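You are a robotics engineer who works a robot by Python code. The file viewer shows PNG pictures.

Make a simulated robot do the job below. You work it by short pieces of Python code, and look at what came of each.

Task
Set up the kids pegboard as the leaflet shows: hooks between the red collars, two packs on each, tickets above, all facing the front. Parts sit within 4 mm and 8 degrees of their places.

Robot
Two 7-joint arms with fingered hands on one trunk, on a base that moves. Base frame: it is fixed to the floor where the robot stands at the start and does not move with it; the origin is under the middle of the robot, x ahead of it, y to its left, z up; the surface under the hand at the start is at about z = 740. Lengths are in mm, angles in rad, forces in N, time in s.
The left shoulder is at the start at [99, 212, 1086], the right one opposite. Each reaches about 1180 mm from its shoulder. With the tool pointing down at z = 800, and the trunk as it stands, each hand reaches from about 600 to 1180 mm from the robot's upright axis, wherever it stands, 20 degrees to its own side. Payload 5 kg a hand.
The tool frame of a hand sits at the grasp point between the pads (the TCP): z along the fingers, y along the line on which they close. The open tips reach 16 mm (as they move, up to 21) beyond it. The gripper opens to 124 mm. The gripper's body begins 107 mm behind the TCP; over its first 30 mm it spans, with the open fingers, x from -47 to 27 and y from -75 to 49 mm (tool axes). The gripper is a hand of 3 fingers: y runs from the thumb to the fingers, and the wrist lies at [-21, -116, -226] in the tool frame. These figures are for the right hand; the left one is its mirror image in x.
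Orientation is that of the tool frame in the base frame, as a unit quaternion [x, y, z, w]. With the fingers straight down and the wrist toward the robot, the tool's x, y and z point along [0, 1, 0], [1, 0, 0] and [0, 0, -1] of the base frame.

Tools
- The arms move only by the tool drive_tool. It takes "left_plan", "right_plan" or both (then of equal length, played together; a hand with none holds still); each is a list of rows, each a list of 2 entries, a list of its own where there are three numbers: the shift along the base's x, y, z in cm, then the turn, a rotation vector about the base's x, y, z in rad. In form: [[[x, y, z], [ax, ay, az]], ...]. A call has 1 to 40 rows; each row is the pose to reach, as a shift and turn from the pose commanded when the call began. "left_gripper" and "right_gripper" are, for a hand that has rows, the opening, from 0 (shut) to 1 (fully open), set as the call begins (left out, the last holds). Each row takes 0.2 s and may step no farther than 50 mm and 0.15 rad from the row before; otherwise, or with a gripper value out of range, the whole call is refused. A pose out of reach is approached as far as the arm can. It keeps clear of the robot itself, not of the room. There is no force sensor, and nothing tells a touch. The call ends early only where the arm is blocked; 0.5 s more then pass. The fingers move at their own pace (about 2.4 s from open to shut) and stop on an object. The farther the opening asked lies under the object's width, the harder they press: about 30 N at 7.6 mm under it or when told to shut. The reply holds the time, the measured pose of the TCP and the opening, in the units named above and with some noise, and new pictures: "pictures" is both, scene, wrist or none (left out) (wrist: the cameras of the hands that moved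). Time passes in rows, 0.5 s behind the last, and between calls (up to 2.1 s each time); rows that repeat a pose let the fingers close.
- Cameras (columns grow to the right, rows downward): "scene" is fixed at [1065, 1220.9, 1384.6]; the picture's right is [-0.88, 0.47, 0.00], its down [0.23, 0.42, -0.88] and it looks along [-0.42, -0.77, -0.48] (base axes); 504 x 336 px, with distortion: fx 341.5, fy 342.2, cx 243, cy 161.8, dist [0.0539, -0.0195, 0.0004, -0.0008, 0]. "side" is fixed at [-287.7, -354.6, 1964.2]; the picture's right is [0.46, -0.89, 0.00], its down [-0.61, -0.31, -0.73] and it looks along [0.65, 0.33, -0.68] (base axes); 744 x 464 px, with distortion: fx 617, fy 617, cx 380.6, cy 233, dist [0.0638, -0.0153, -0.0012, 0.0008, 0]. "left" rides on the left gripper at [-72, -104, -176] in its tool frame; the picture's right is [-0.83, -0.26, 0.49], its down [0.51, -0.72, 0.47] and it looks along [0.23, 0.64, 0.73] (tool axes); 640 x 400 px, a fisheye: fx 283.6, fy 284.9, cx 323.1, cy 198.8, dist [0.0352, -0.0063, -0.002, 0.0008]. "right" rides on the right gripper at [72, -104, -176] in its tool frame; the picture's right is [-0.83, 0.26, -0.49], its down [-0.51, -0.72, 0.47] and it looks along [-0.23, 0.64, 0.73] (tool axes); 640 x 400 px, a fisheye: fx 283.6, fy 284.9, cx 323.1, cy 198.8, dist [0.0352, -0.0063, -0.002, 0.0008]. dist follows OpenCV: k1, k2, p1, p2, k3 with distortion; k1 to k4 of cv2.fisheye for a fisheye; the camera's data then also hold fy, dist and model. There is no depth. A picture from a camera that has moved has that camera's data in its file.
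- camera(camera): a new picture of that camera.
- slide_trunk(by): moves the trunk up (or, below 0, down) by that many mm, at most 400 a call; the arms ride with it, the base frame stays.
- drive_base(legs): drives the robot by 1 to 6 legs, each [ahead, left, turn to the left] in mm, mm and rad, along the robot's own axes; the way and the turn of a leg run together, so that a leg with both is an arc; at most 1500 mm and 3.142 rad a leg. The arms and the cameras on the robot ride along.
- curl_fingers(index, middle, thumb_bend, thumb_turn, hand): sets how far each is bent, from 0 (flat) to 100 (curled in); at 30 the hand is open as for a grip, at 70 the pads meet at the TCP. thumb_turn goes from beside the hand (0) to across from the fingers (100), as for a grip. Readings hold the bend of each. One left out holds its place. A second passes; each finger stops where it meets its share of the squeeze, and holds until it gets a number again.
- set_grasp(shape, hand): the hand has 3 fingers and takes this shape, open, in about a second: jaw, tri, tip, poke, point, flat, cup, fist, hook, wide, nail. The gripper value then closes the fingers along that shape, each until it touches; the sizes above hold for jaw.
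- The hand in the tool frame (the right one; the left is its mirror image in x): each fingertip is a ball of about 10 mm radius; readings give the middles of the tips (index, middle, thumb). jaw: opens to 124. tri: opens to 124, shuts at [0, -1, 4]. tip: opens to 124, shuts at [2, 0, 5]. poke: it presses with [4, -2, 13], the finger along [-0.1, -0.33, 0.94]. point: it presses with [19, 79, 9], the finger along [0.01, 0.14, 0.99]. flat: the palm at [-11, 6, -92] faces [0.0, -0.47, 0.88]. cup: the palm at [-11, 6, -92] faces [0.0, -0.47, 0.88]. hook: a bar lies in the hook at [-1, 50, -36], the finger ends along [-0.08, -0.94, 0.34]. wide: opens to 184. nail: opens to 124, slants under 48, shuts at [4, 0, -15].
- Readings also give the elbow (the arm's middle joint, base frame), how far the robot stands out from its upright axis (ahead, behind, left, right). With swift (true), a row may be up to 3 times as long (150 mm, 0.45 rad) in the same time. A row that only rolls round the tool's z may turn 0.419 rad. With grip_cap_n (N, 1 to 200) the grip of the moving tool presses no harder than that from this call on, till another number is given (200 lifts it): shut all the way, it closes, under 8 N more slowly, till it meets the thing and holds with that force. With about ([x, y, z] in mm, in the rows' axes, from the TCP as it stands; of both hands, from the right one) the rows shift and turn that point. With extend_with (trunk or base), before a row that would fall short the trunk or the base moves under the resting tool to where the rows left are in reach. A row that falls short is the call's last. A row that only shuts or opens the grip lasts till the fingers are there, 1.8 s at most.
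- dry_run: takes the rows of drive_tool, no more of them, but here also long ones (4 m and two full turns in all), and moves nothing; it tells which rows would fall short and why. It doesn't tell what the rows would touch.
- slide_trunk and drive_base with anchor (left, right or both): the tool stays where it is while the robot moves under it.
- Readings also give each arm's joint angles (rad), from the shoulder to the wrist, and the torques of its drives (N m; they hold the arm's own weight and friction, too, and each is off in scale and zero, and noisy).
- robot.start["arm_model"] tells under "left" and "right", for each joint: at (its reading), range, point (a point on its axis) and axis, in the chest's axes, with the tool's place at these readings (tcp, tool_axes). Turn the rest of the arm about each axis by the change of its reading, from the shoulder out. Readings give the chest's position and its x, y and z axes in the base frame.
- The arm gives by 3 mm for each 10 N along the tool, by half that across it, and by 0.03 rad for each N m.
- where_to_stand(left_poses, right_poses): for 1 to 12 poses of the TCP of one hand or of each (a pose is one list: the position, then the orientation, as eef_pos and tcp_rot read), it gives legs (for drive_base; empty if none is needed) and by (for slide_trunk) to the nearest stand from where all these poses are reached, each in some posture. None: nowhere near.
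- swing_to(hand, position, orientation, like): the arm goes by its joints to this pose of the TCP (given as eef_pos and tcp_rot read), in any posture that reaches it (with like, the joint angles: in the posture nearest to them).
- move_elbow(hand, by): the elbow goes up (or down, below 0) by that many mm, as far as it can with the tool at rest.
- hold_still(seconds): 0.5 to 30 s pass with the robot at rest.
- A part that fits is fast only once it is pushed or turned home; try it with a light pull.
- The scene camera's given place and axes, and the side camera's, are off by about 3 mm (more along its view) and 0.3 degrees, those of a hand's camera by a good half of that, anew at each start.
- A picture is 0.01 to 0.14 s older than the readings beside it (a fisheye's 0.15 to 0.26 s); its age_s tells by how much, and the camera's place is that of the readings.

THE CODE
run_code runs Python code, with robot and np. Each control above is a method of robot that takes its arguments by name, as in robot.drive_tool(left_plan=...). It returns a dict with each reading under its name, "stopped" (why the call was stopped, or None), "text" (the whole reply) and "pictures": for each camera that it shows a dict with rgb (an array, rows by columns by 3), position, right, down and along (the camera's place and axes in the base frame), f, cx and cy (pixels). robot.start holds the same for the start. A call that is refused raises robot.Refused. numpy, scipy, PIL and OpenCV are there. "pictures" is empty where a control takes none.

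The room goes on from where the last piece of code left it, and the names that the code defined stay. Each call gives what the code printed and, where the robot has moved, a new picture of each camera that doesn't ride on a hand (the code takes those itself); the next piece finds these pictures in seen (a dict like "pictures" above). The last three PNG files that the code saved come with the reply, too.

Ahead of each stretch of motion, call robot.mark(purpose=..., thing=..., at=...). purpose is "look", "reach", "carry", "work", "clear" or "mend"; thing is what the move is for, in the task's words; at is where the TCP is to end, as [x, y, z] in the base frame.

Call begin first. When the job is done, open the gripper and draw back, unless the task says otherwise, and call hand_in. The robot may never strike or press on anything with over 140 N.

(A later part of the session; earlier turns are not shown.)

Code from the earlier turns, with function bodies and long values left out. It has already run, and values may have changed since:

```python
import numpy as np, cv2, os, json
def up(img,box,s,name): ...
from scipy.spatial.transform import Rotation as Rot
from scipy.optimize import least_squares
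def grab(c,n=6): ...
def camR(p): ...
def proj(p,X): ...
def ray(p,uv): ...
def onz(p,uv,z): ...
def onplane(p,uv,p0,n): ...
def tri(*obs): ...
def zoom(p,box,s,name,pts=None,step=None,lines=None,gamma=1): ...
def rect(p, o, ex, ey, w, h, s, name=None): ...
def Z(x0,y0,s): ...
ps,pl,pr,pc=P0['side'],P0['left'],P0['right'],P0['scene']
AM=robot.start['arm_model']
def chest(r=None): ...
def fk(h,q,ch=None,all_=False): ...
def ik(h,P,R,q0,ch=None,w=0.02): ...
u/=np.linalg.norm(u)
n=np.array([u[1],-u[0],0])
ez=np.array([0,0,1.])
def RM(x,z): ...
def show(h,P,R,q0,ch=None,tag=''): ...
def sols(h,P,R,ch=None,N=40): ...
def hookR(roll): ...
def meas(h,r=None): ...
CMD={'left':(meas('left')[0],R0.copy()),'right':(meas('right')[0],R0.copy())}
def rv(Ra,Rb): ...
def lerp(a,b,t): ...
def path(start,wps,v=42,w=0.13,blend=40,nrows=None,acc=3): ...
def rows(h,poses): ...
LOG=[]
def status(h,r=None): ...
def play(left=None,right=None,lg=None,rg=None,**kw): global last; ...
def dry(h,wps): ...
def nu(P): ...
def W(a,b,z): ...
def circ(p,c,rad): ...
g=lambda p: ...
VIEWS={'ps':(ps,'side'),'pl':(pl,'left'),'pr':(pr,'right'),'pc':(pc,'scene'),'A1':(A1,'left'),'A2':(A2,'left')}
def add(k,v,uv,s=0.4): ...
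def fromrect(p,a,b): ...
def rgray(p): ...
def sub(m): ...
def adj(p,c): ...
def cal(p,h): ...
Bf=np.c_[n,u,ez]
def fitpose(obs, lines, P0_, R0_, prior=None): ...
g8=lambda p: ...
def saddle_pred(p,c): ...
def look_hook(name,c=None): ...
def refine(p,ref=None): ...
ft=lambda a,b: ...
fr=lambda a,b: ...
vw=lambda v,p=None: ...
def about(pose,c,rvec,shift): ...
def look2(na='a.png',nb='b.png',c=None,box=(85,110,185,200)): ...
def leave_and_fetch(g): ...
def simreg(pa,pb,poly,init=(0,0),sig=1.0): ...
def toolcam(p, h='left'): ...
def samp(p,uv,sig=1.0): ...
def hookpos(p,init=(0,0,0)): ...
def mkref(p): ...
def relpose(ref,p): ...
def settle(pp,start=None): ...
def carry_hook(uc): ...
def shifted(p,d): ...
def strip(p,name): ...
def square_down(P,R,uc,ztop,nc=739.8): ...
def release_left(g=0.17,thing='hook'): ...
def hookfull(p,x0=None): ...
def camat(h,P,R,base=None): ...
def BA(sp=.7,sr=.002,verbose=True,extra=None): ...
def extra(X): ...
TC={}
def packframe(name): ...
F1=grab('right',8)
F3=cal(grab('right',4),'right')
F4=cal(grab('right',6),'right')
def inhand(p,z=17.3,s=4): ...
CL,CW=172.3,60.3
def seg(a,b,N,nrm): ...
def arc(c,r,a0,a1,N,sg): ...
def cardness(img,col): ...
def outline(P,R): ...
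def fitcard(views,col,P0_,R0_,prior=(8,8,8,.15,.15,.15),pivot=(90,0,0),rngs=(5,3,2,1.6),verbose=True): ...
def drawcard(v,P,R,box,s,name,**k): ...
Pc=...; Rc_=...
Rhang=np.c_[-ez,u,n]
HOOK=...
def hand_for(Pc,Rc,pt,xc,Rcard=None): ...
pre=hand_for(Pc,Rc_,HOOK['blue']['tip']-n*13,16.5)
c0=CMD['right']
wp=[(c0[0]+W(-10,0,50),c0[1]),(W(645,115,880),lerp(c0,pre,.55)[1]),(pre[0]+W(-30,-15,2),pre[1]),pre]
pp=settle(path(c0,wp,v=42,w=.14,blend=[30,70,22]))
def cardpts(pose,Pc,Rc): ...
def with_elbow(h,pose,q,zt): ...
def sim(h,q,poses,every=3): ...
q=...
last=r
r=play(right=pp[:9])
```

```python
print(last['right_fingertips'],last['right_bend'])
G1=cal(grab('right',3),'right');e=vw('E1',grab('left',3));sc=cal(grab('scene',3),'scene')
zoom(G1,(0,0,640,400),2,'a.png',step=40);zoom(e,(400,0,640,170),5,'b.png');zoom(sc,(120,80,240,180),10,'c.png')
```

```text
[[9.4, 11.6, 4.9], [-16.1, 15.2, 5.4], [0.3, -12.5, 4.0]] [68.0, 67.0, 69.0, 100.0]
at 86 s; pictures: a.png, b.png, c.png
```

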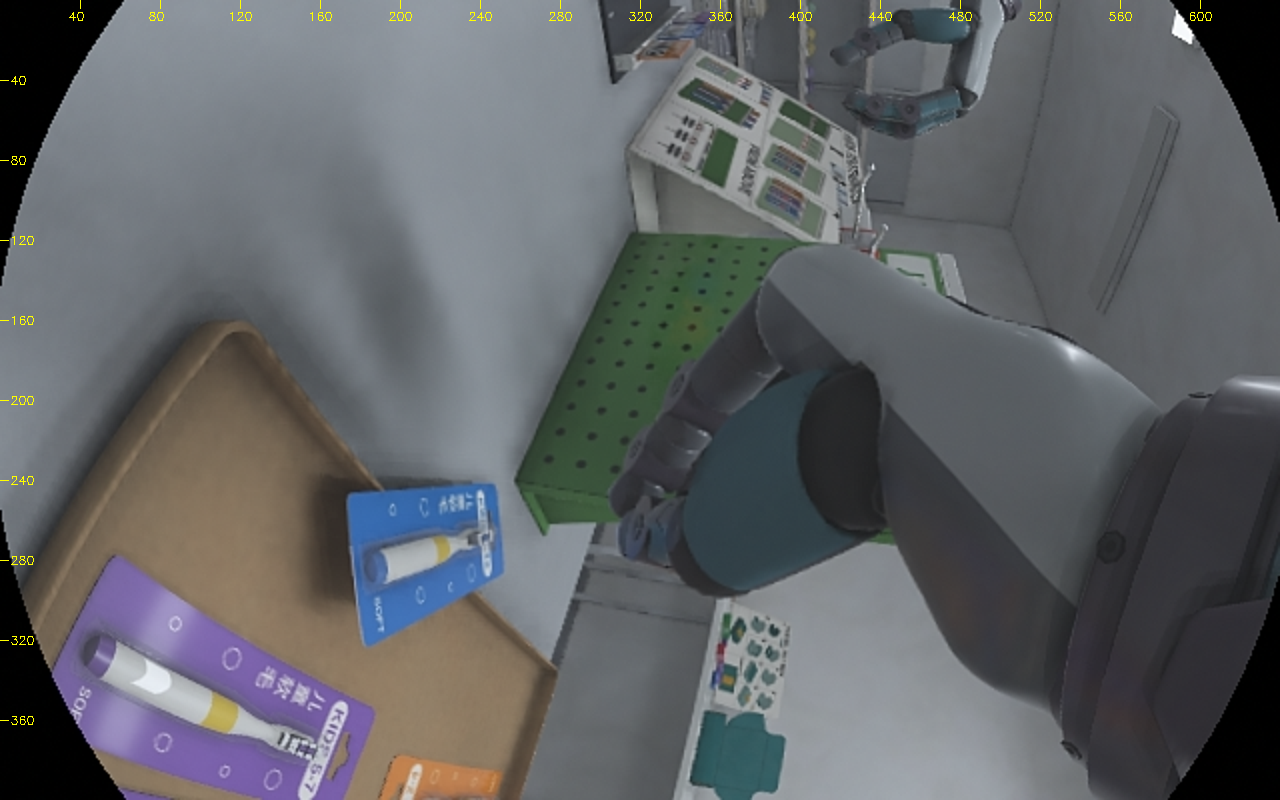

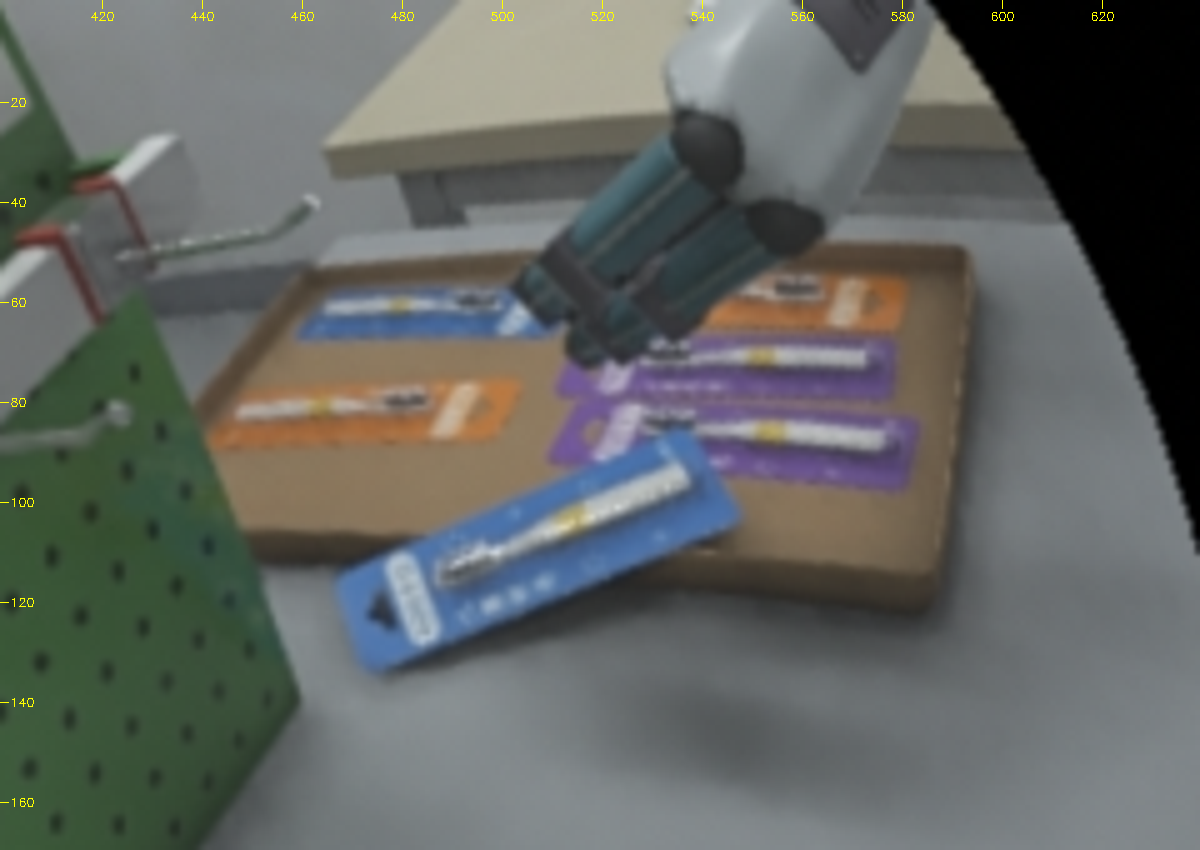

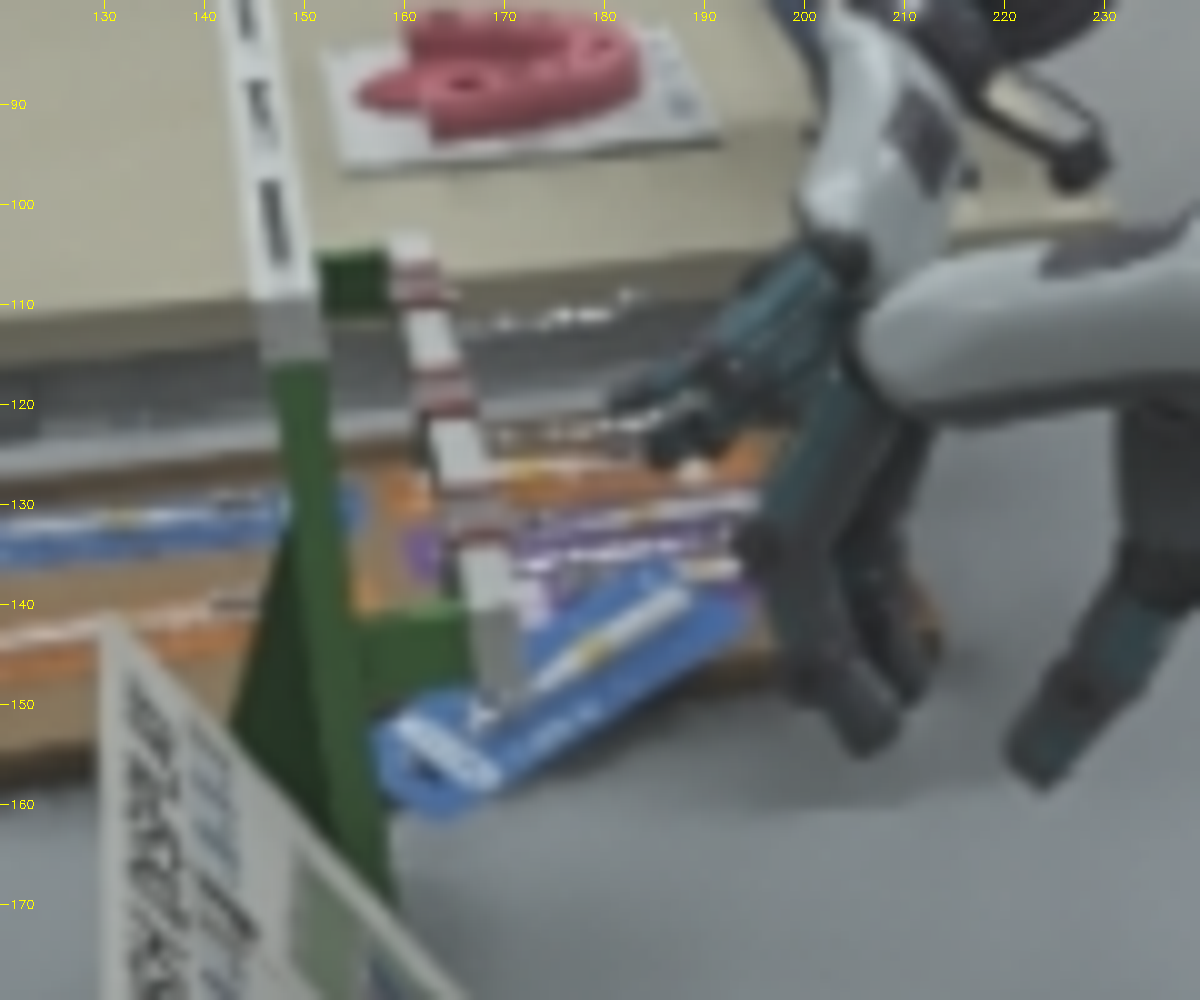

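```python
pr=grab('right',3); pl=grab('left',3); ps=grab('scene',3); pd=grab('side',3)
from PIL import Image
Image.fromarray(pr['rgb'].astype(np.uint8)).resize((1280,800),Image.BICUBIC).save('a.png')
Image.fromarray(pl['rgb'].astype(np.uint8)).resize((1280,800),Image.BICUBIC).save('b.png')
Image.fromarray(pd['rgb'].astype(np.uint8)).resize((1488,928),Image.BICUBIC).save('c.png')
```

```text
at 86 s; pictures: a.png, b.png, c.png
```

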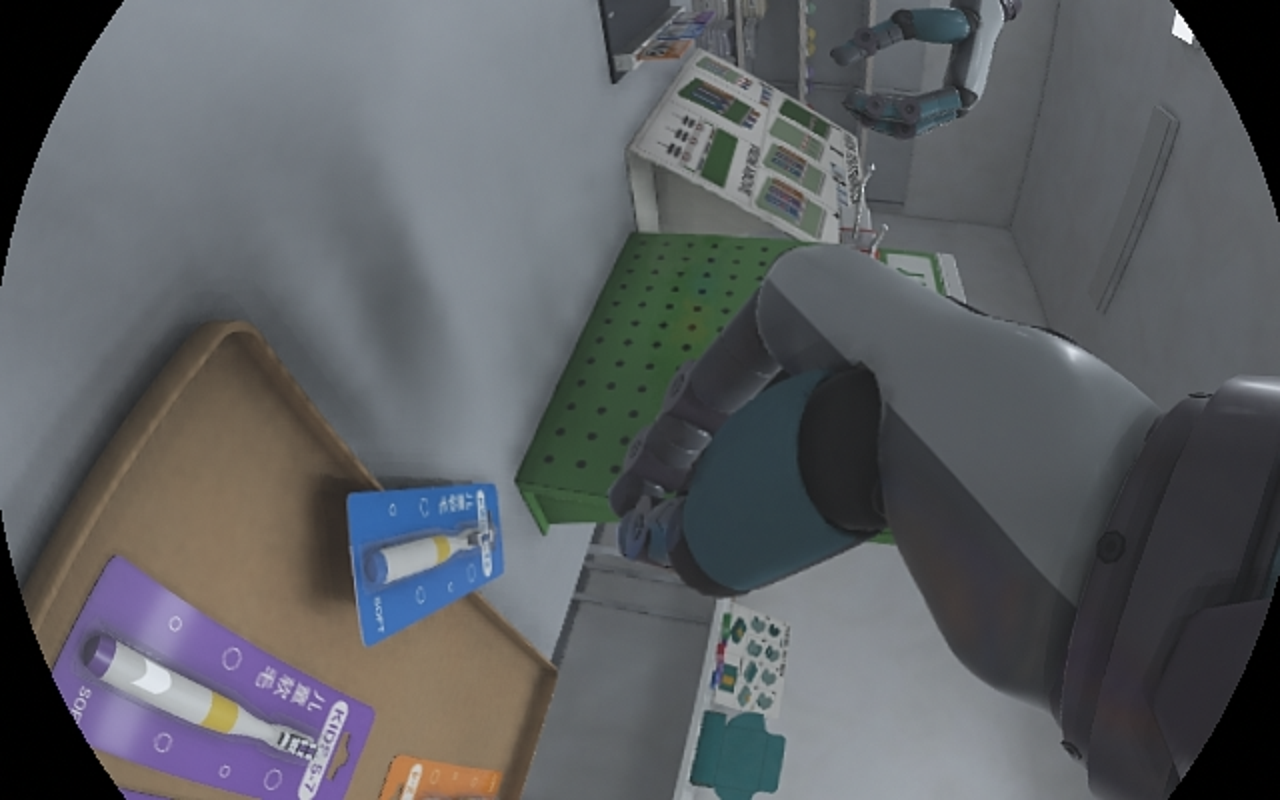

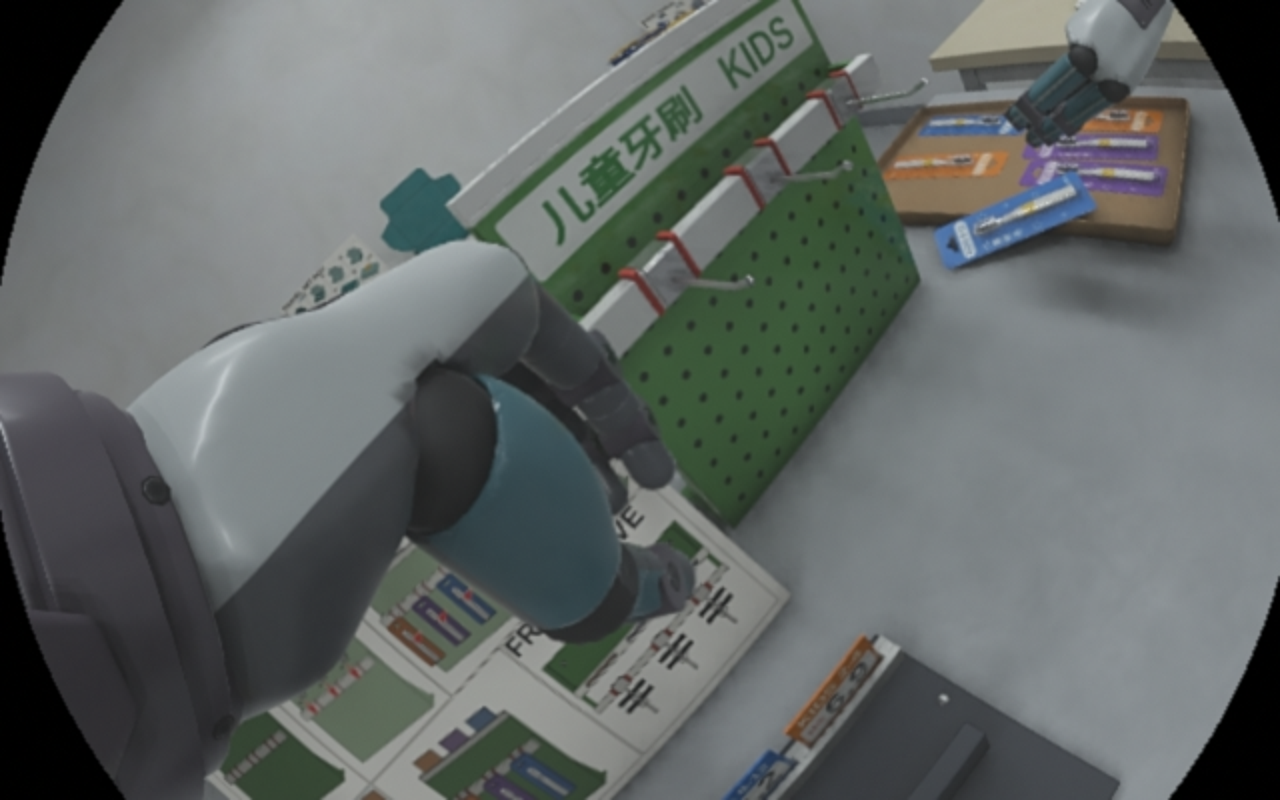

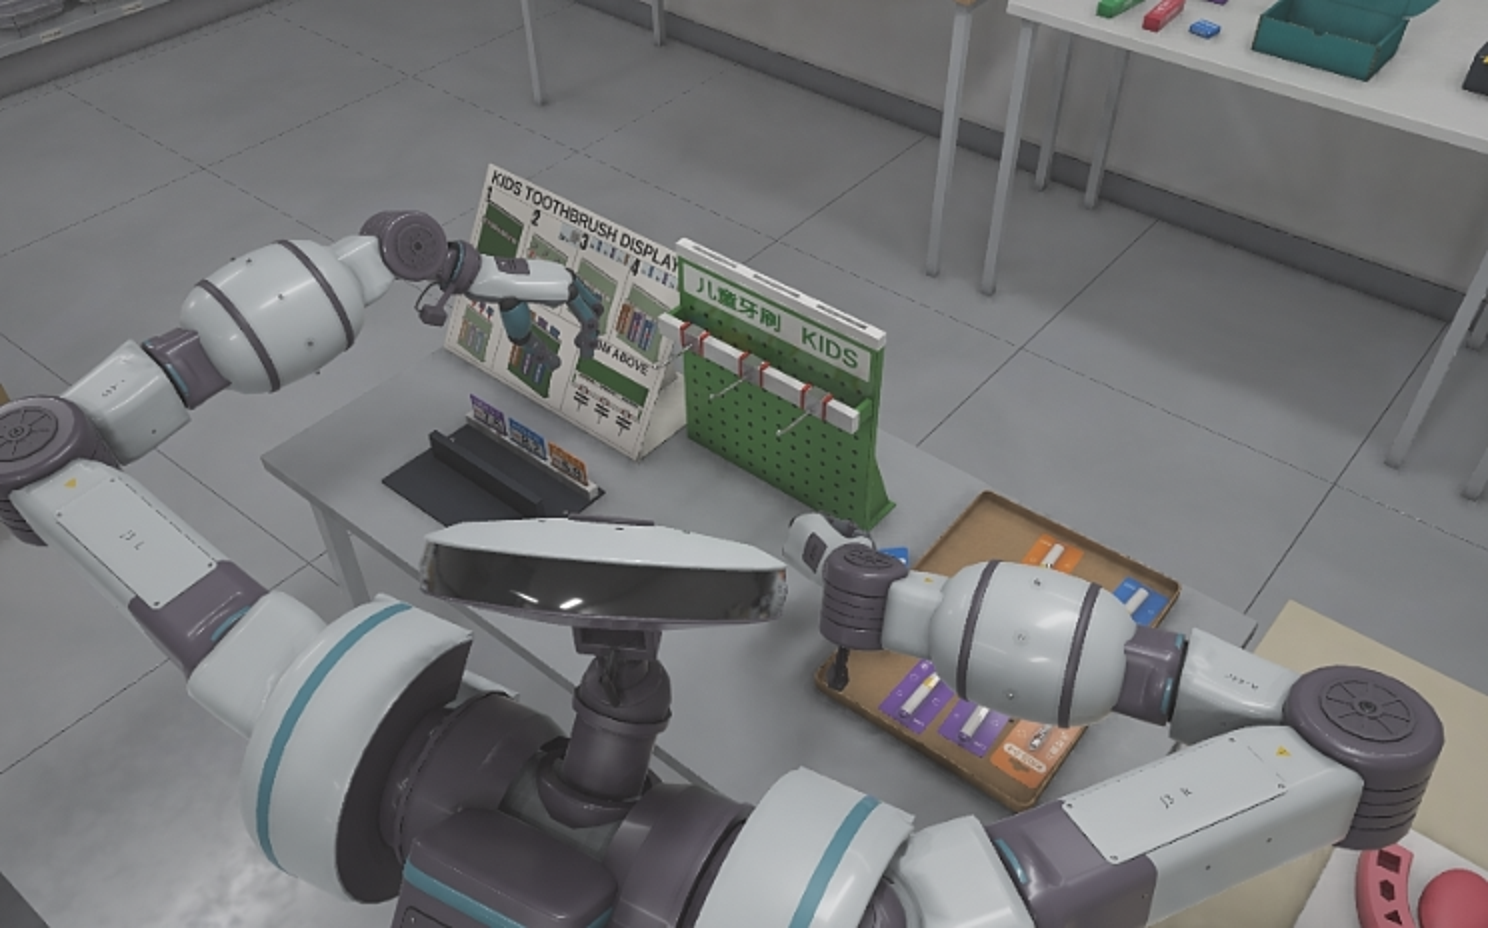

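```python
vr=cal(pr,'right'); vl=vw('E1',pl)
zoom(vr,(150,220,280,340),8,'a.png')
zoom(vl,(440,40,600,150),7,'b.png')
Image.fromarray(ps['rgb'].astype(np.uint8)).resize((1512,1008),Image.BICUBIC).save('c.png')
```

```text
at 86 s; pictures: a.png, b.png, c.png
```

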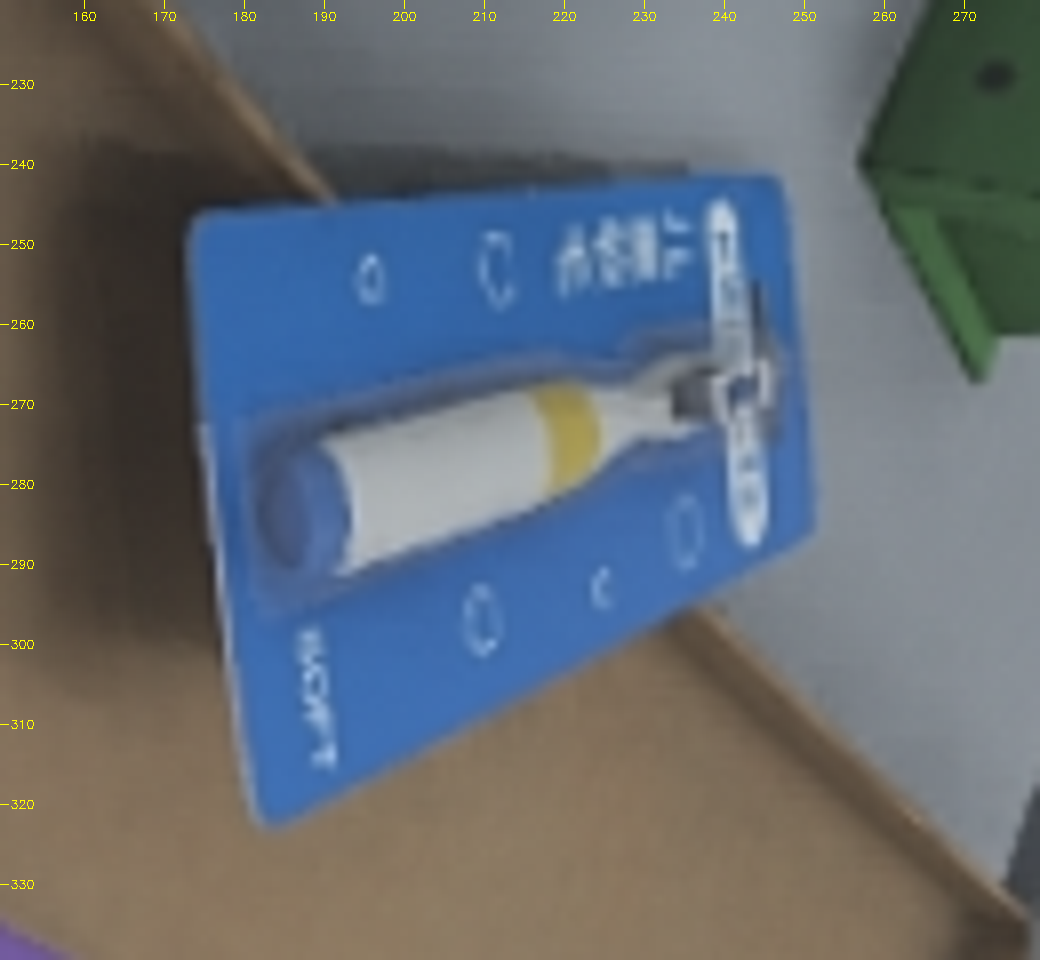

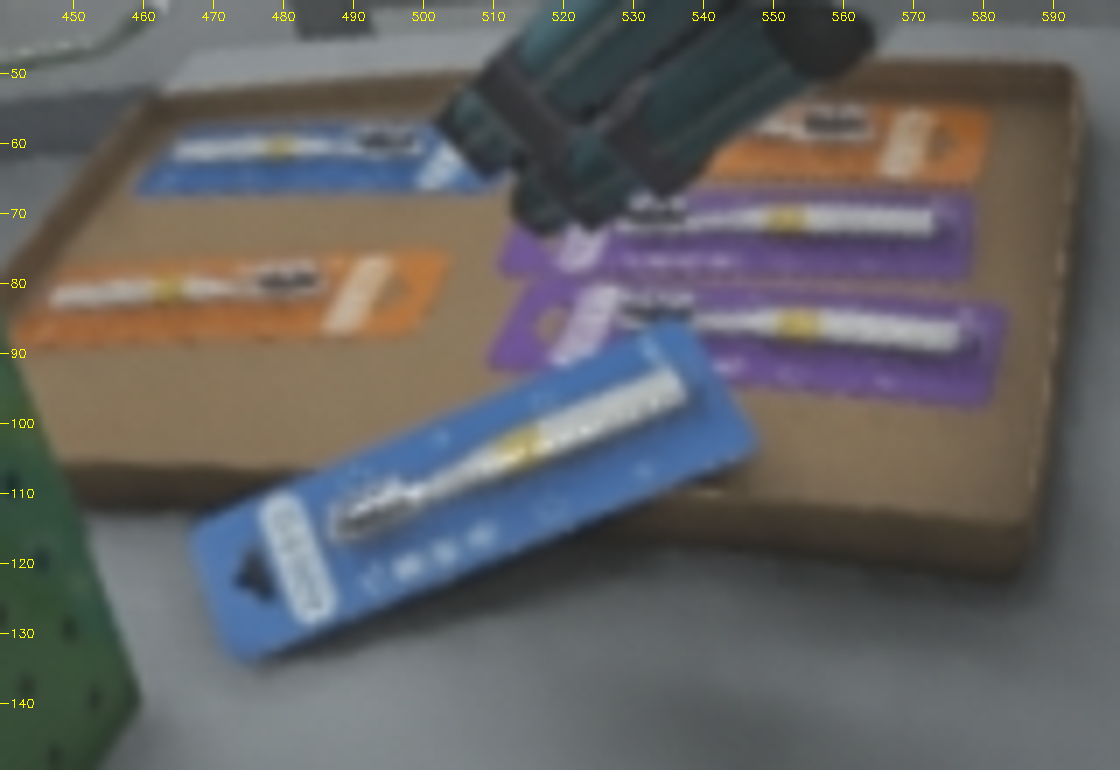

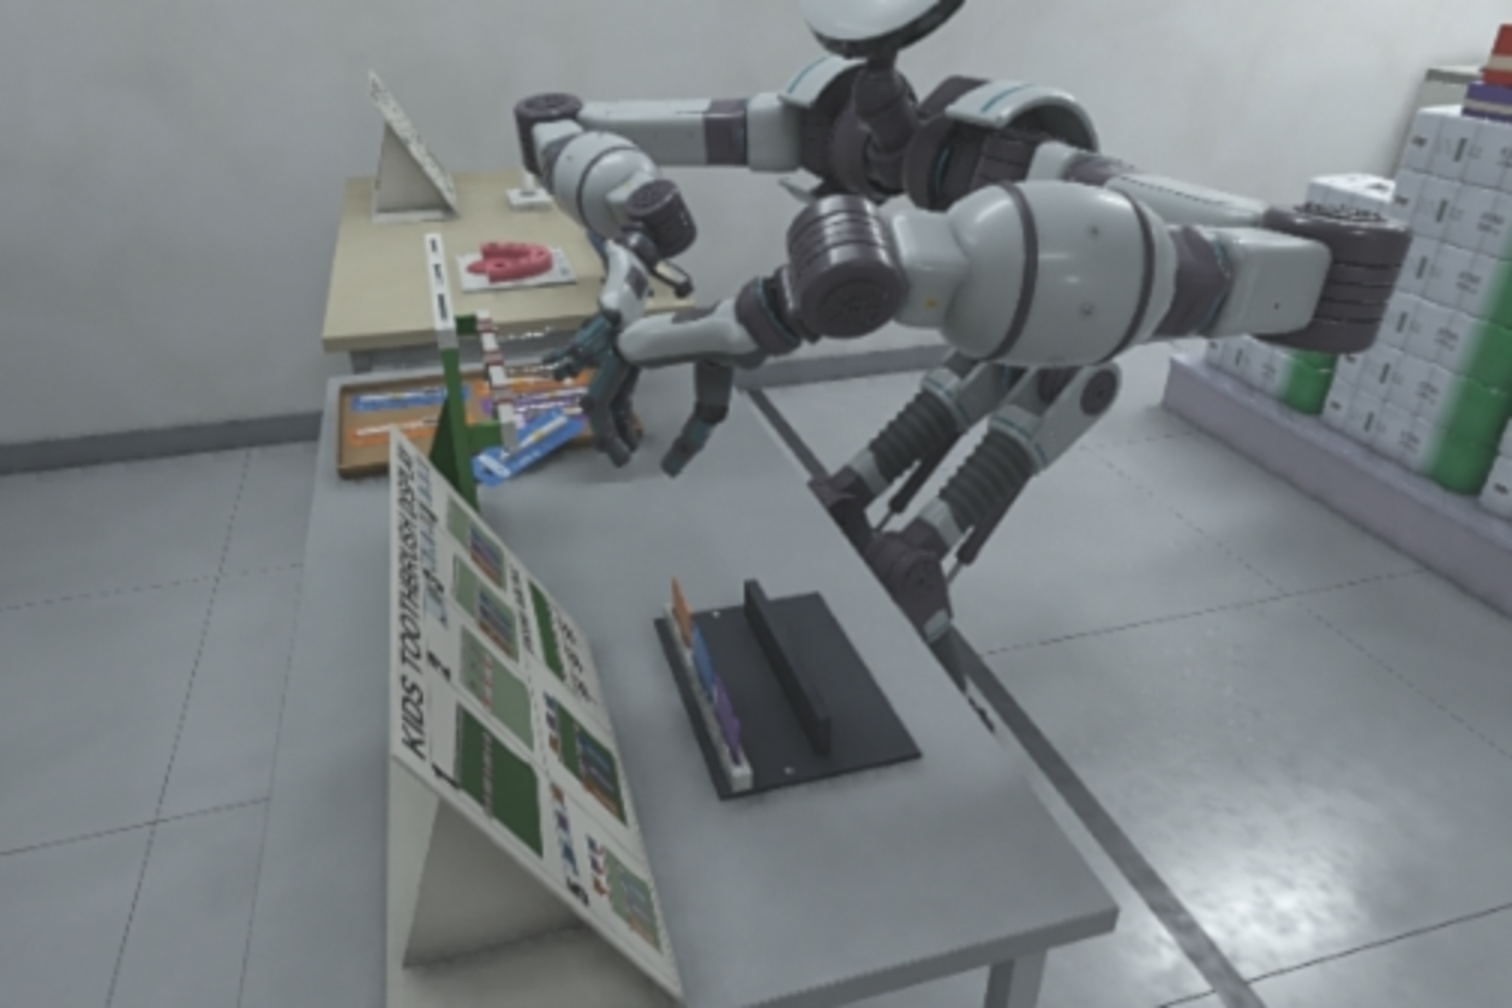

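```python
from scipy.optimize import least_squares
# corners: TL (y=+30), TR, BL, BR
cm=np.array([(2,28.2,0),(2,-28.2,0),(172,30,0),(172,-30,0)],float)
obs_r=np.array([(247,242),(251,286),(173,246.5),(181.5,323.5)]);obs_l=np.array([(474,134),(466.5,116),(548.5,103),(538,83.5)])
def f(x):
    R=Rot.from_rotvec(x[3:]).as_matrix()@R0_;X=x[:3]+cm@R.T
    return np.r_[(proj(vr,X)-obs_r).ravel(),(proj(vl,X)-obs_l).ravel()*.4]
xx=W(650,85,775)-W(745,190,745);xx/=np.linalg.norm(xx)
R0_=RM(xx,-(ez-xx*(xx@ez)))
s=least_squares(f,np.r_[W(745,190,745),0,0,0]);print(s.fun.round(1))
Pb=s.x[:3];Rb=Rot.from_rotvec(s.x[3:]).as_matrix()@R0_
print([nu(p) for p in Pb+cm@Rb.T])
Pb,Rb=fitcard([vr,vl],'blue',Pb,Rb)
print([nu(p) for p in Pb+cm@Rb.T]);print((np.array(Bf)@Rb).round(3) if np.array(Bf)[0]@n>.99 else (np.array(Bf).T@Rb).round(3))
drawcard(vr,Pb,Rb,(150,220,280,340),8,'a.png');drawcard(vl,Pb,Rb,(440,40,600,150),7,'b.png')
zoom(vr,(10,260,270,400),5,'c.png')
print(CW,CL,Bf)
```

```text
[ 0.1  0.8  0.  -0.8  0.  -0.   0.   0.1  0.1  0.2  0.6 -0.1  0.3  0.2
 -0.1  0.2]
[array([753.9, 197.2, 743.3]), array([786.5, 152.9, 755.8]), array([614.1, 103.9, 768.7]), array([648.7,  56.8, 782. ])]
edges [(146, 22), (149, 25)] res px 0.32 x [-1.5  0.   0. ] [ 0.3 -0.3 -0.2]
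[array([754.9, 198.3, 743.2]), array([787.6, 154.2, 756. ]), array([615.4, 104.3, 768. ]), array([650.2,  57.4, 781.6])]
[[-0.814 -0.58   0.012]
 [-0.561  0.782 -0.271]
 [ 0.148 -0.228 -0.962]]
60.3 172.3 [[ 0.97759413  0.21049874  0.        ]
 [-0.21049874  0.97759413  0.        ]
 [ 0.          0.          1.        ]]
at 86 s; pictures: a.png, b.png, c.png
```

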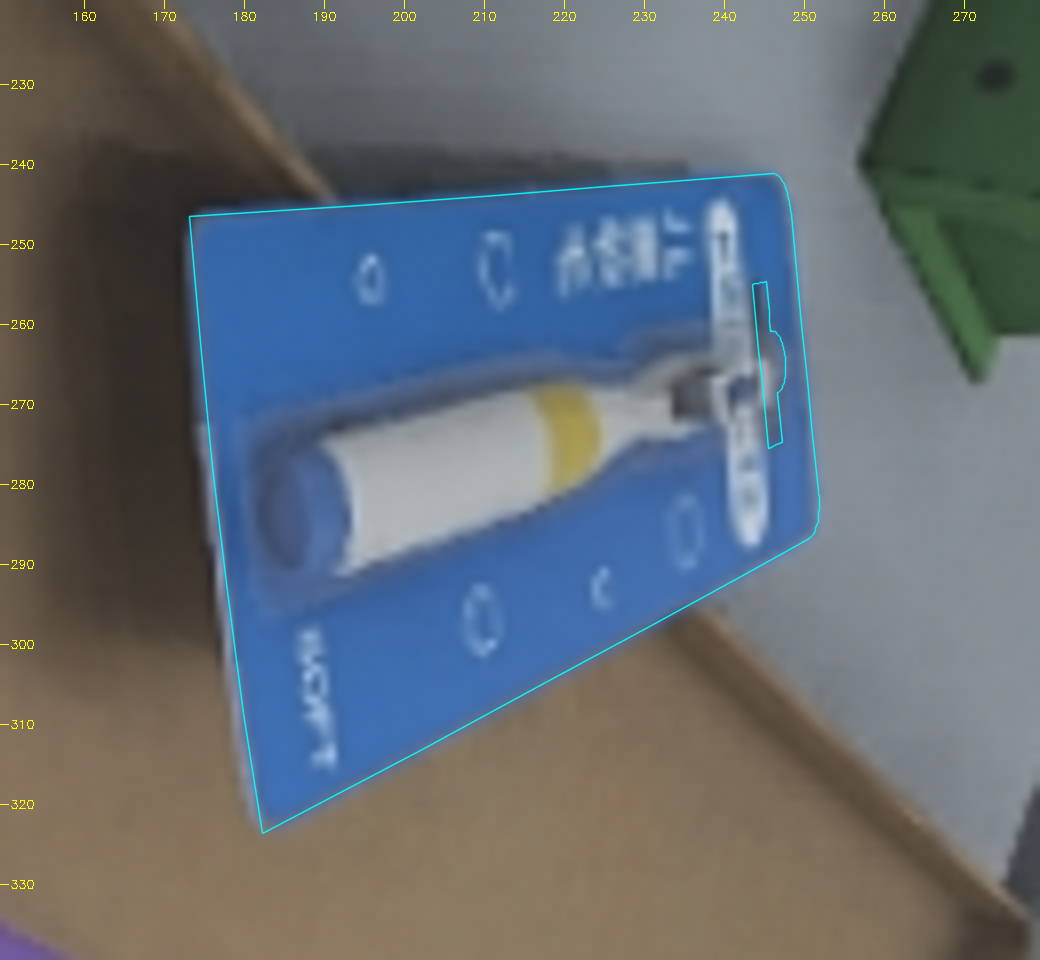

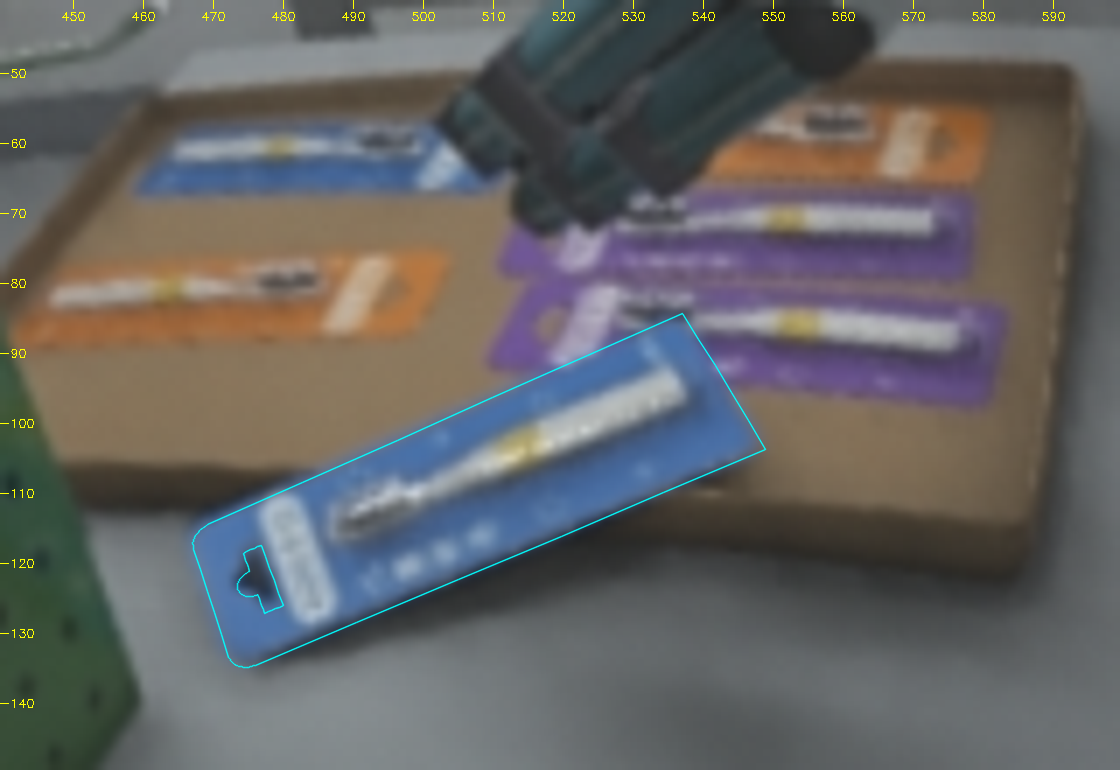

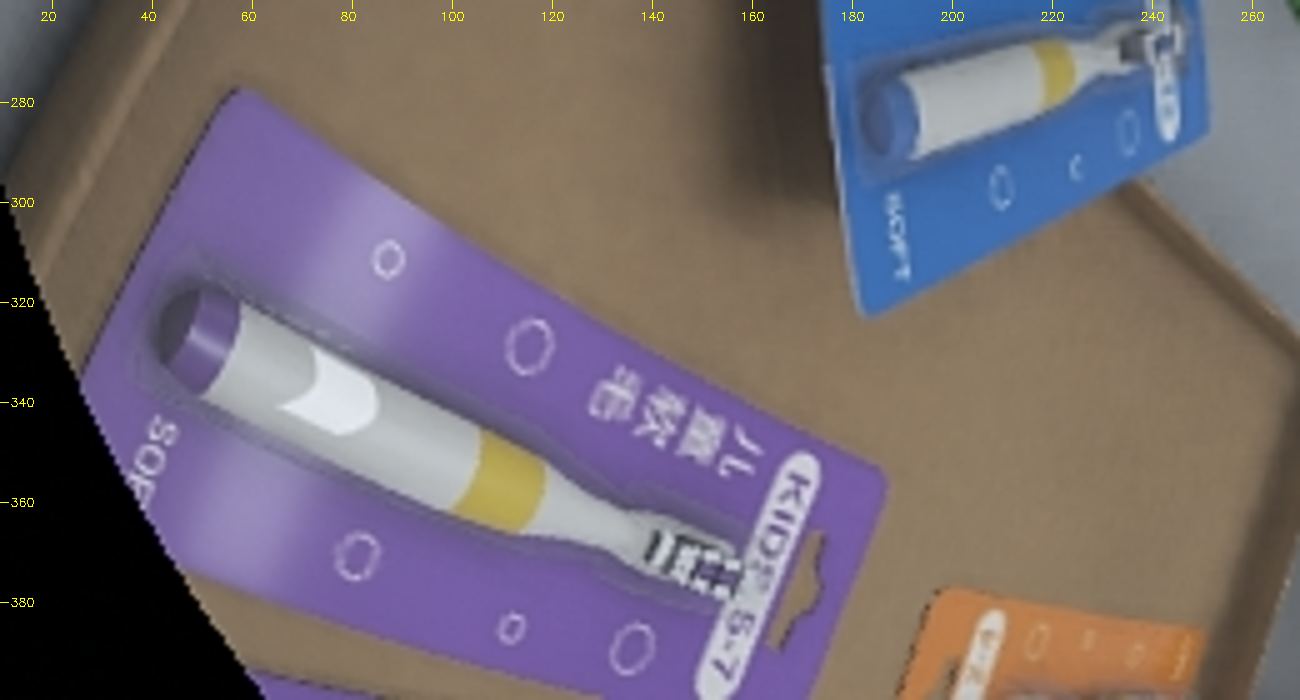

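```python
print(LOG[-1]['text'])
print([k for k in LOG[-1].keys()])
for r in LOG[-8:]:
    print(r['time'],nu(np.array(r['right_eef_pos'])) if 'right_eef_pos' in r else None,r['right_opening'],[ (k,r[k]) for k in r if k.startswith('right') and ('tip' in k or 'bend' in k or 'finger' in k)])
print(list(VIEWS.keys()))
```

```text
time: 85.2
left_eef_pos: [731.7, 447.0, 964.9]
left_tcp_rot: [0.906, 0.402, 0.053, 0.12]
left_opening: 22.0
left_shape: jaw
left_bend: [62.0, 62.0, 64.0, 100.0]
left_fingertips: [[-7.1, 22.1, 6.0], [15.7, 21.8, 4.9], [0.3, -23.2, 4.6]]
left_joint angles: [2.473, 1.445, -1.735, 1.763, 2.066, -0.855, -0.567]
left_joint torques: [23.47, -9.13, 20.48, 2.18, 0.77, 1.51, 0.14]
left_elbow: [191.3, 682.2, 1109.6]
right_eef_pos: [660.9, -2.1, 874.9]
right_tcp_rot: [0.11, 0.889, -0.04, 0.442]
right_opening: 4.8
right_shape: jaw
right_bend: [68.0, 67.0, 69.0, 100.0]
right_fingertips: [[9.4, 11.6, 4.9], [-16.1, 15.2, 5.4], [0.3, -12.5, 4.0]]
right_joint angles: [2.162, 0.773, -1.702, 2.403, 0.367, -1.121, 0.298]
right_joint torques: [23.84, 0.23, 12.93, 2.04, -0.64, -0.42, 0.07]
right_elbow: [465.1, -522.4, 1069.3]
right joints allow a turn about the tool's z of: [3.142, -4.363]
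trunk travel left (down, up): [-275.0, 288.0]
robot x, y, heading: [-2.4, -1.5, -0.002]
stands out: [796.0, 297.0, 755.0, 601.0]
chest position: [82.9, -0.7, 1099.1]
chest axes: [[0.808, 0.0002, -0.5892], [0.0001, 1.0, 0.0005], [0.5892, -0.0005, 0.808]]
['stopped', 'text', 'time', 'left_eef_pos', 'left_tcp_rot', 'left_opening', 'left_shape', 'left_bend', 'left_fingertips', 'left_joint angles', 'left_joint torques', 'left_elbow', 'right_eef_pos', 'right_tcp_rot', 'right_opening', 'right_shape', 'right_bend', 'right_fingertips', 'right_joint angles', 'right_joint torques', 'right_elbow', "right joints allow a turn about the tool's z of", 'trunk travel left (down, up)', 'robot x, y, heading', 'stands out', 'chest position', 'chest axes', 'pictures']
68.8 [ 703.7   40.6 1129.1] 123.7 [('right_bend', [30.0, 30.0, 30.0, 97.0]), ('right_fingertips', [[9.4, 71.2, 3.8], [-15.5, 72.2, 5.0], [0.1, -71.9, 2.1]])]
70.3 [ 703.8   40.9 1129.2] 123.7 [('right_bend', [30.0, 30.0, 30.0, 97.0]), ('right_fingertips', [[9.4, 71.2, 3.8], [-15.5, 72.2, 5.0], [0.1, -71.9, 2.1]])]
74.4 [ 703.7   40.8 1129.3] 123.7 [('right_bend', [30.0, 30.0, 30.0, 97.0]), ('right_fingertips', [[9.4, 71.2, 3.8], [-15.5, 72.2, 5.0], [0.1, -71.9, 2.1]])]
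78.0 [806.   66.3 818.8] 40.0 [('right_bend', [57.0, 57.0, 57.0, 100.0]), ('right_fingertips', [[7.7, 30.2, 5.1], [-16.0, 30.1, 5.5], [0.2, -31.0, 4.0]])]
79.3 [800.4  68.8 760.8] 31.9 [('right_bend', [60.0, 60.0, 60.0, 100.0]), ('right_fingertips', [[7.9, 24.7, 5.1], [-16.4, 25.2, 5.7], [0.1, -25.4, 4.9]])]
80.0 [801.2  68.1 762.4] 20.6 [('right_bend', [63.0, 64.0, 63.0, 100.0]), ('right_fingertips', [[7.3, 19.5, 5.0], [-15.2, 19.3, 4.3], [-0.7, -22.2, 3.6]])]
81.1 [801.2  71.5 782.7] 14.7 [('right_bend', [66.0, 65.0, 66.0, 100.0]), ('right_fingertips', [[9.1, 15.8, 4.7], [-16.4, 17.8, 3.5], [-0.5, -15.6, 3.4]])]
85.2 [646.5 137.1 874.9] 4.8 [('right_bend', [68.0, 67.0, 69.0, 100.0]), ('right_fingertips', [[9.4, 11.6, 4.9], [-16.1, 15.2, 5.4], [0.3, -12.5, 4.0]])]
['ps', 'pl', 'pr', 'pc', 'A1', 'A2', 'B1', 'E1', 'F1']
at 86 s; pictures: none, as the robot has not moved
```

```python
L=[(k,v) for k,v in globals().items() if isinstance(v,dict) and 'rgb' in v]
for k,v in L: print(k,v['rgb'].shape,nu(np.array(v['position'])).round(),v.get('time'))
pr=grab('right',12);vr=cal(pr,'right')
zoom(vr,(165,250,260,305),13,'a.png',gamma=.8)
zoom(vr,(90,335,190,400),13,'b.png',gamma=.8)
```

```text
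p (400, 640, 3) [731. -37. 959.] None
ps (336, 504, 3) [ 784. 1418. 1385.] None
pl (400, 640, 3) [ 458.  602. 1107.] None
pr (400, 640, 3) [459.  35. 922.] None
pc (336, 504, 3) [ 784. 1418. 1385.] None
A1 (400, 640, 3) [ 546.  732. 1042.] None
e (400, 640, 3) [ 460.  603. 1108.] None
A2 (400, 640, 3) [553. 710. 982.] None
A2b (400, 640, 3) [553. 710. 982.] None
sc (336, 504, 3) [ 783. 1414. 1382.] None
A3 (400, 640, 3) [553. 710. 976.] None
A3c (400, 640, 3) [554. 710. 976.] None
B_sc (336, 504, 3) [ 784. 1418. 1385.] None
B_sd (464, 744, 3) [-207. -407. 1964.] None
sdc (464, 744, 3) [-206. -408. 1964.] None
scc (336, 504, 3) [ 784. 1416. 1383.] None
A4 (400, 640, 3) [554. 710. 976.] None
sd4 (464, 744, 3) [-206. -408. 1964.] None
sc4 (336, 504, 3) [ 784. 1416. 1383.] None
A5 (400, 640, 3) [554. 717. 979.] None
A6 (400, 640, 3) [553. 718. 994.] None
A7 (400, 640, 3) [557. 718. 979.] None
A8 (400, 640, 3) [557. 718. 980.] None
A9 (400, 640, 3) [557. 716. 983.] None
sd5 (464, 744, 3) [-206. -408. 1964.] None
sc5 (336, 504, 3) [ 784. 1416. 1383.] None
A10 (400, 640, 3) [556. 717. 997.] None
B1 (400, 640, 3) [ 777.  239. 1214.] None
B1c (400, 640, 3) [ 778.  239. 1214.] None
B1r (400, 640, 3) [ 586.   90. 1305.] None
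b1 (400, 640, 3) [ 778.  240. 1214.] None
r1 (400, 640, 3) [ 585.   88. 1307.] None
B2 (400, 640, 3) [ 766.  239. 1201.] None
B2r (400, 640, 3) [ 585.   88. 1307.] None
B3 (400, 640, 3) [ 766.  237. 1178.] None
B3r (400, 640, 3) [ 585.   88. 1307.] None
B4 (400, 640, 3) [ 765.  236. 1182.] None
B4r (400, 640, 3) [ 585.   88. 1307.] None
A11 (400, 640, 3) [555. 638. 981.] None
A12 (400, 640, 3) [557. 639. 977.] None
A13 (400, 640, 3) [557. 639. 977.] None
A14 (400, 640, 3) [555. 638. 994.] None
sd6 (464, 744, 3) [-206. -408. 1963.] None
sc6 (336, 504, 3) [ 784. 1416. 1383.] None
A15 (400, 640, 3) [555. 641. 980.] None
A16 (400, 640, 3) [555. 652. 980.] None
a7 (400, 640, 3) [ -49. -117. -176.] None
A17 (400, 640, 3) [555. 647. 982.] None
A18 (400, 640, 3) [555. 646. 978.] None
A19 (400, 640, 3) [556. 646. 978.] None
A20 (400, 640, 3) [555. 647. 986.] None
C1 (400, 640, 3) [ 779.  338. 1217.] None
C1r (400, 640, 3) [ 585.   88. 1307.] None
c1s (400, 640, 3) [ 779.  340. 1217.] None
C2_ (400, 640, 3) [ 778.  337. 1190.] None
C2r (400, 640, 3) [ 585.   88. 1307.] None
C3 (400, 640, 3) [ 781.  336. 1169.] None
C3r (400, 640, 3) [ 585.   88. 1306.] None
A21 (400, 640, 3) [555. 570. 980.] None
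A22 (400, 640, 3) [557. 569. 978.] None
A23 (400, 640, 3) [556. 570. 986.] None
A24 (400, 640, 3) [556. 571. 996.] None
A25 (400, 640, 3) [557. 572. 978.] None
A26 (400, 640, 3) [545. 572. 999.] None
D1 (400, 640, 3) [ 770.  441. 1221.] None
D1r (400, 640, 3) [ 584.   87. 1307.] None
d1s (400, 640, 3) [ 768.  441. 1221.] None
D2 (400, 640, 3) [ 756.  421. 1197.] None
D2r (400, 640, 3) [ 584.   87. 1307.] None
d2s (400, 640, 3) [ 756.  421. 1197.] None
D3 (400, 640, 3) [ 789.  388. 1178.] None
D3r (400, 640, 3) [ 584.   87. 1307.] None
D4 (400, 640, 3) [ 791.  376. 1148.] None
D4r (400, 640, 3) [ 584.   87. 1307.] None
D5r (400, 640, 3) [ 584.   87. 1307.] None
D5 (400, 640, 3) [ 791.  374. 1144.] None
D6 (400, 640, 3) [ 791.  374. 1144.] None
D6r (400, 640, 3) [ 584.   87. 1307.] None
E1 (400, 640, 3) [ 458.  602. 1107.] None
E1r (400, 640, 3) [ 585.   88. 1306.] None
E1s (464, 744, 3) [-207. -407. 1964.] None
E1c (336, 504, 3) [ 784. 1418. 1385.] None
F1 (400, 640, 3) [734. -40. 995.] None
F1c (400, 640, 3) [734. -40. 996.] None
t (400, 640, 3) [  91.  -88. -178.] None
F2 (400, 640, 3) [729. -38. 937.] None
F3 (400, 640, 3) [729. -37. 940.] None
F4 (400, 640, 3) [731. -37. 959.] None
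G1 (400, 640, 3) [459.  34. 923.] None
pd (464, 744, 3) [-207. -407. 1964.] None
vr (400, 640, 3) [459.  34. 923.] None
vl (400, 640, 3) [ 460.  603. 1108.] None
at 86 s; pictures: a.png, b.png
```

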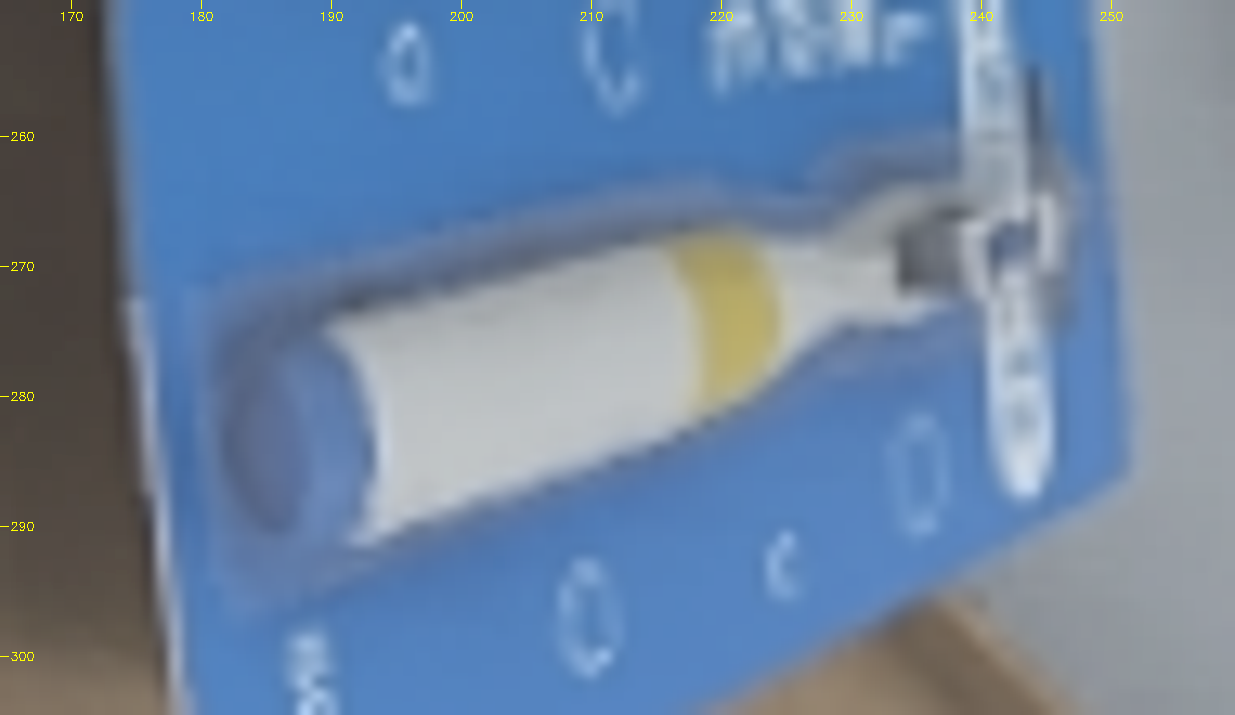

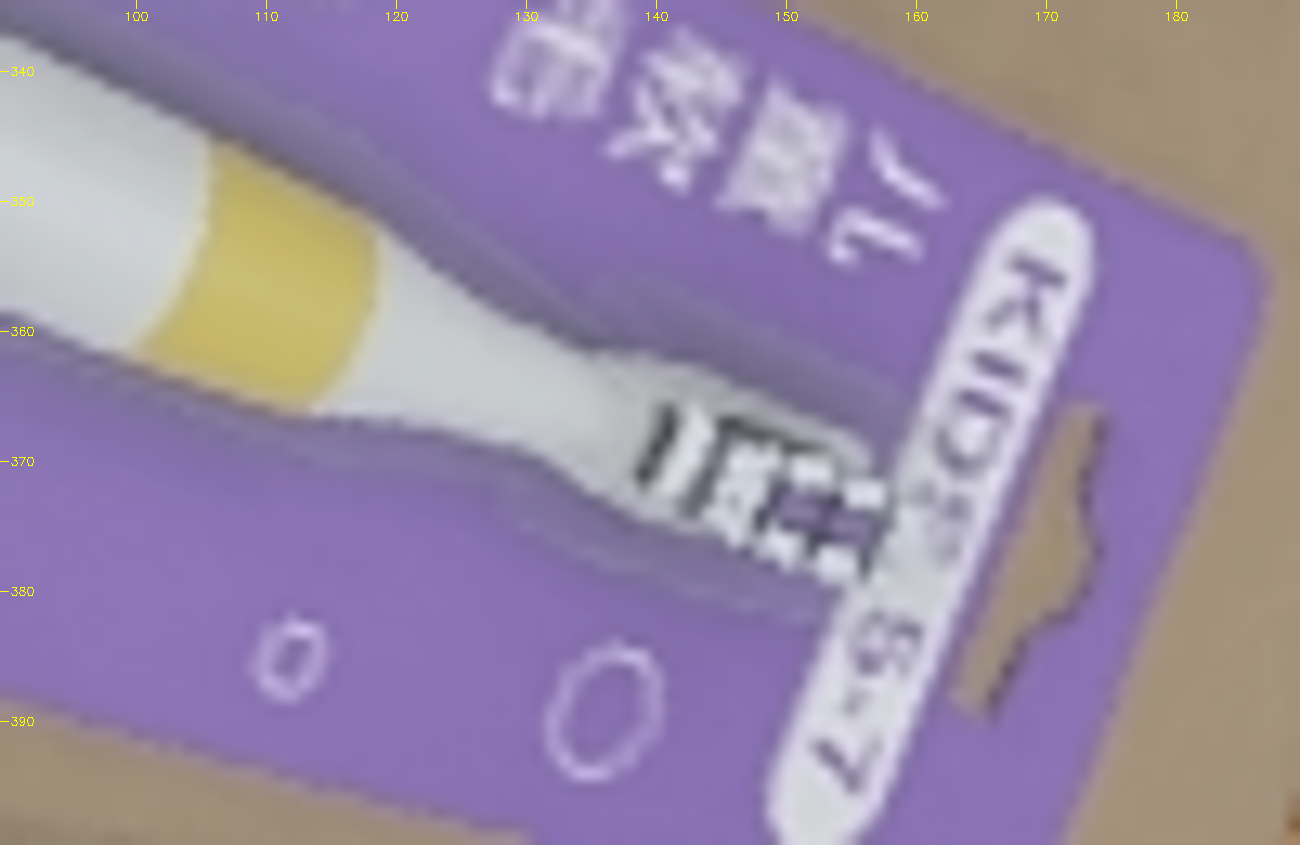

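```python
Image.fromarray(F1['rgb']).resize((1280,800),Image.BICUBIC).save('a.png')
ims=[np.array(Image.fromarray(F['rgb']).crop((230,170,430,340)).resize((800,680),Image.BICUBIC)) for F in (F3,F4)]
Image.fromarray((255*(np.hstack(ims)/255.)**.7).astype(np.uint8)).save('b.png')
vl=vw('E1',grab('left',16))
zoom(vl,(440,52,590,100),10,'c.png')
```

```text
at 86 s; pictures: a.png, b.png, c.png
```

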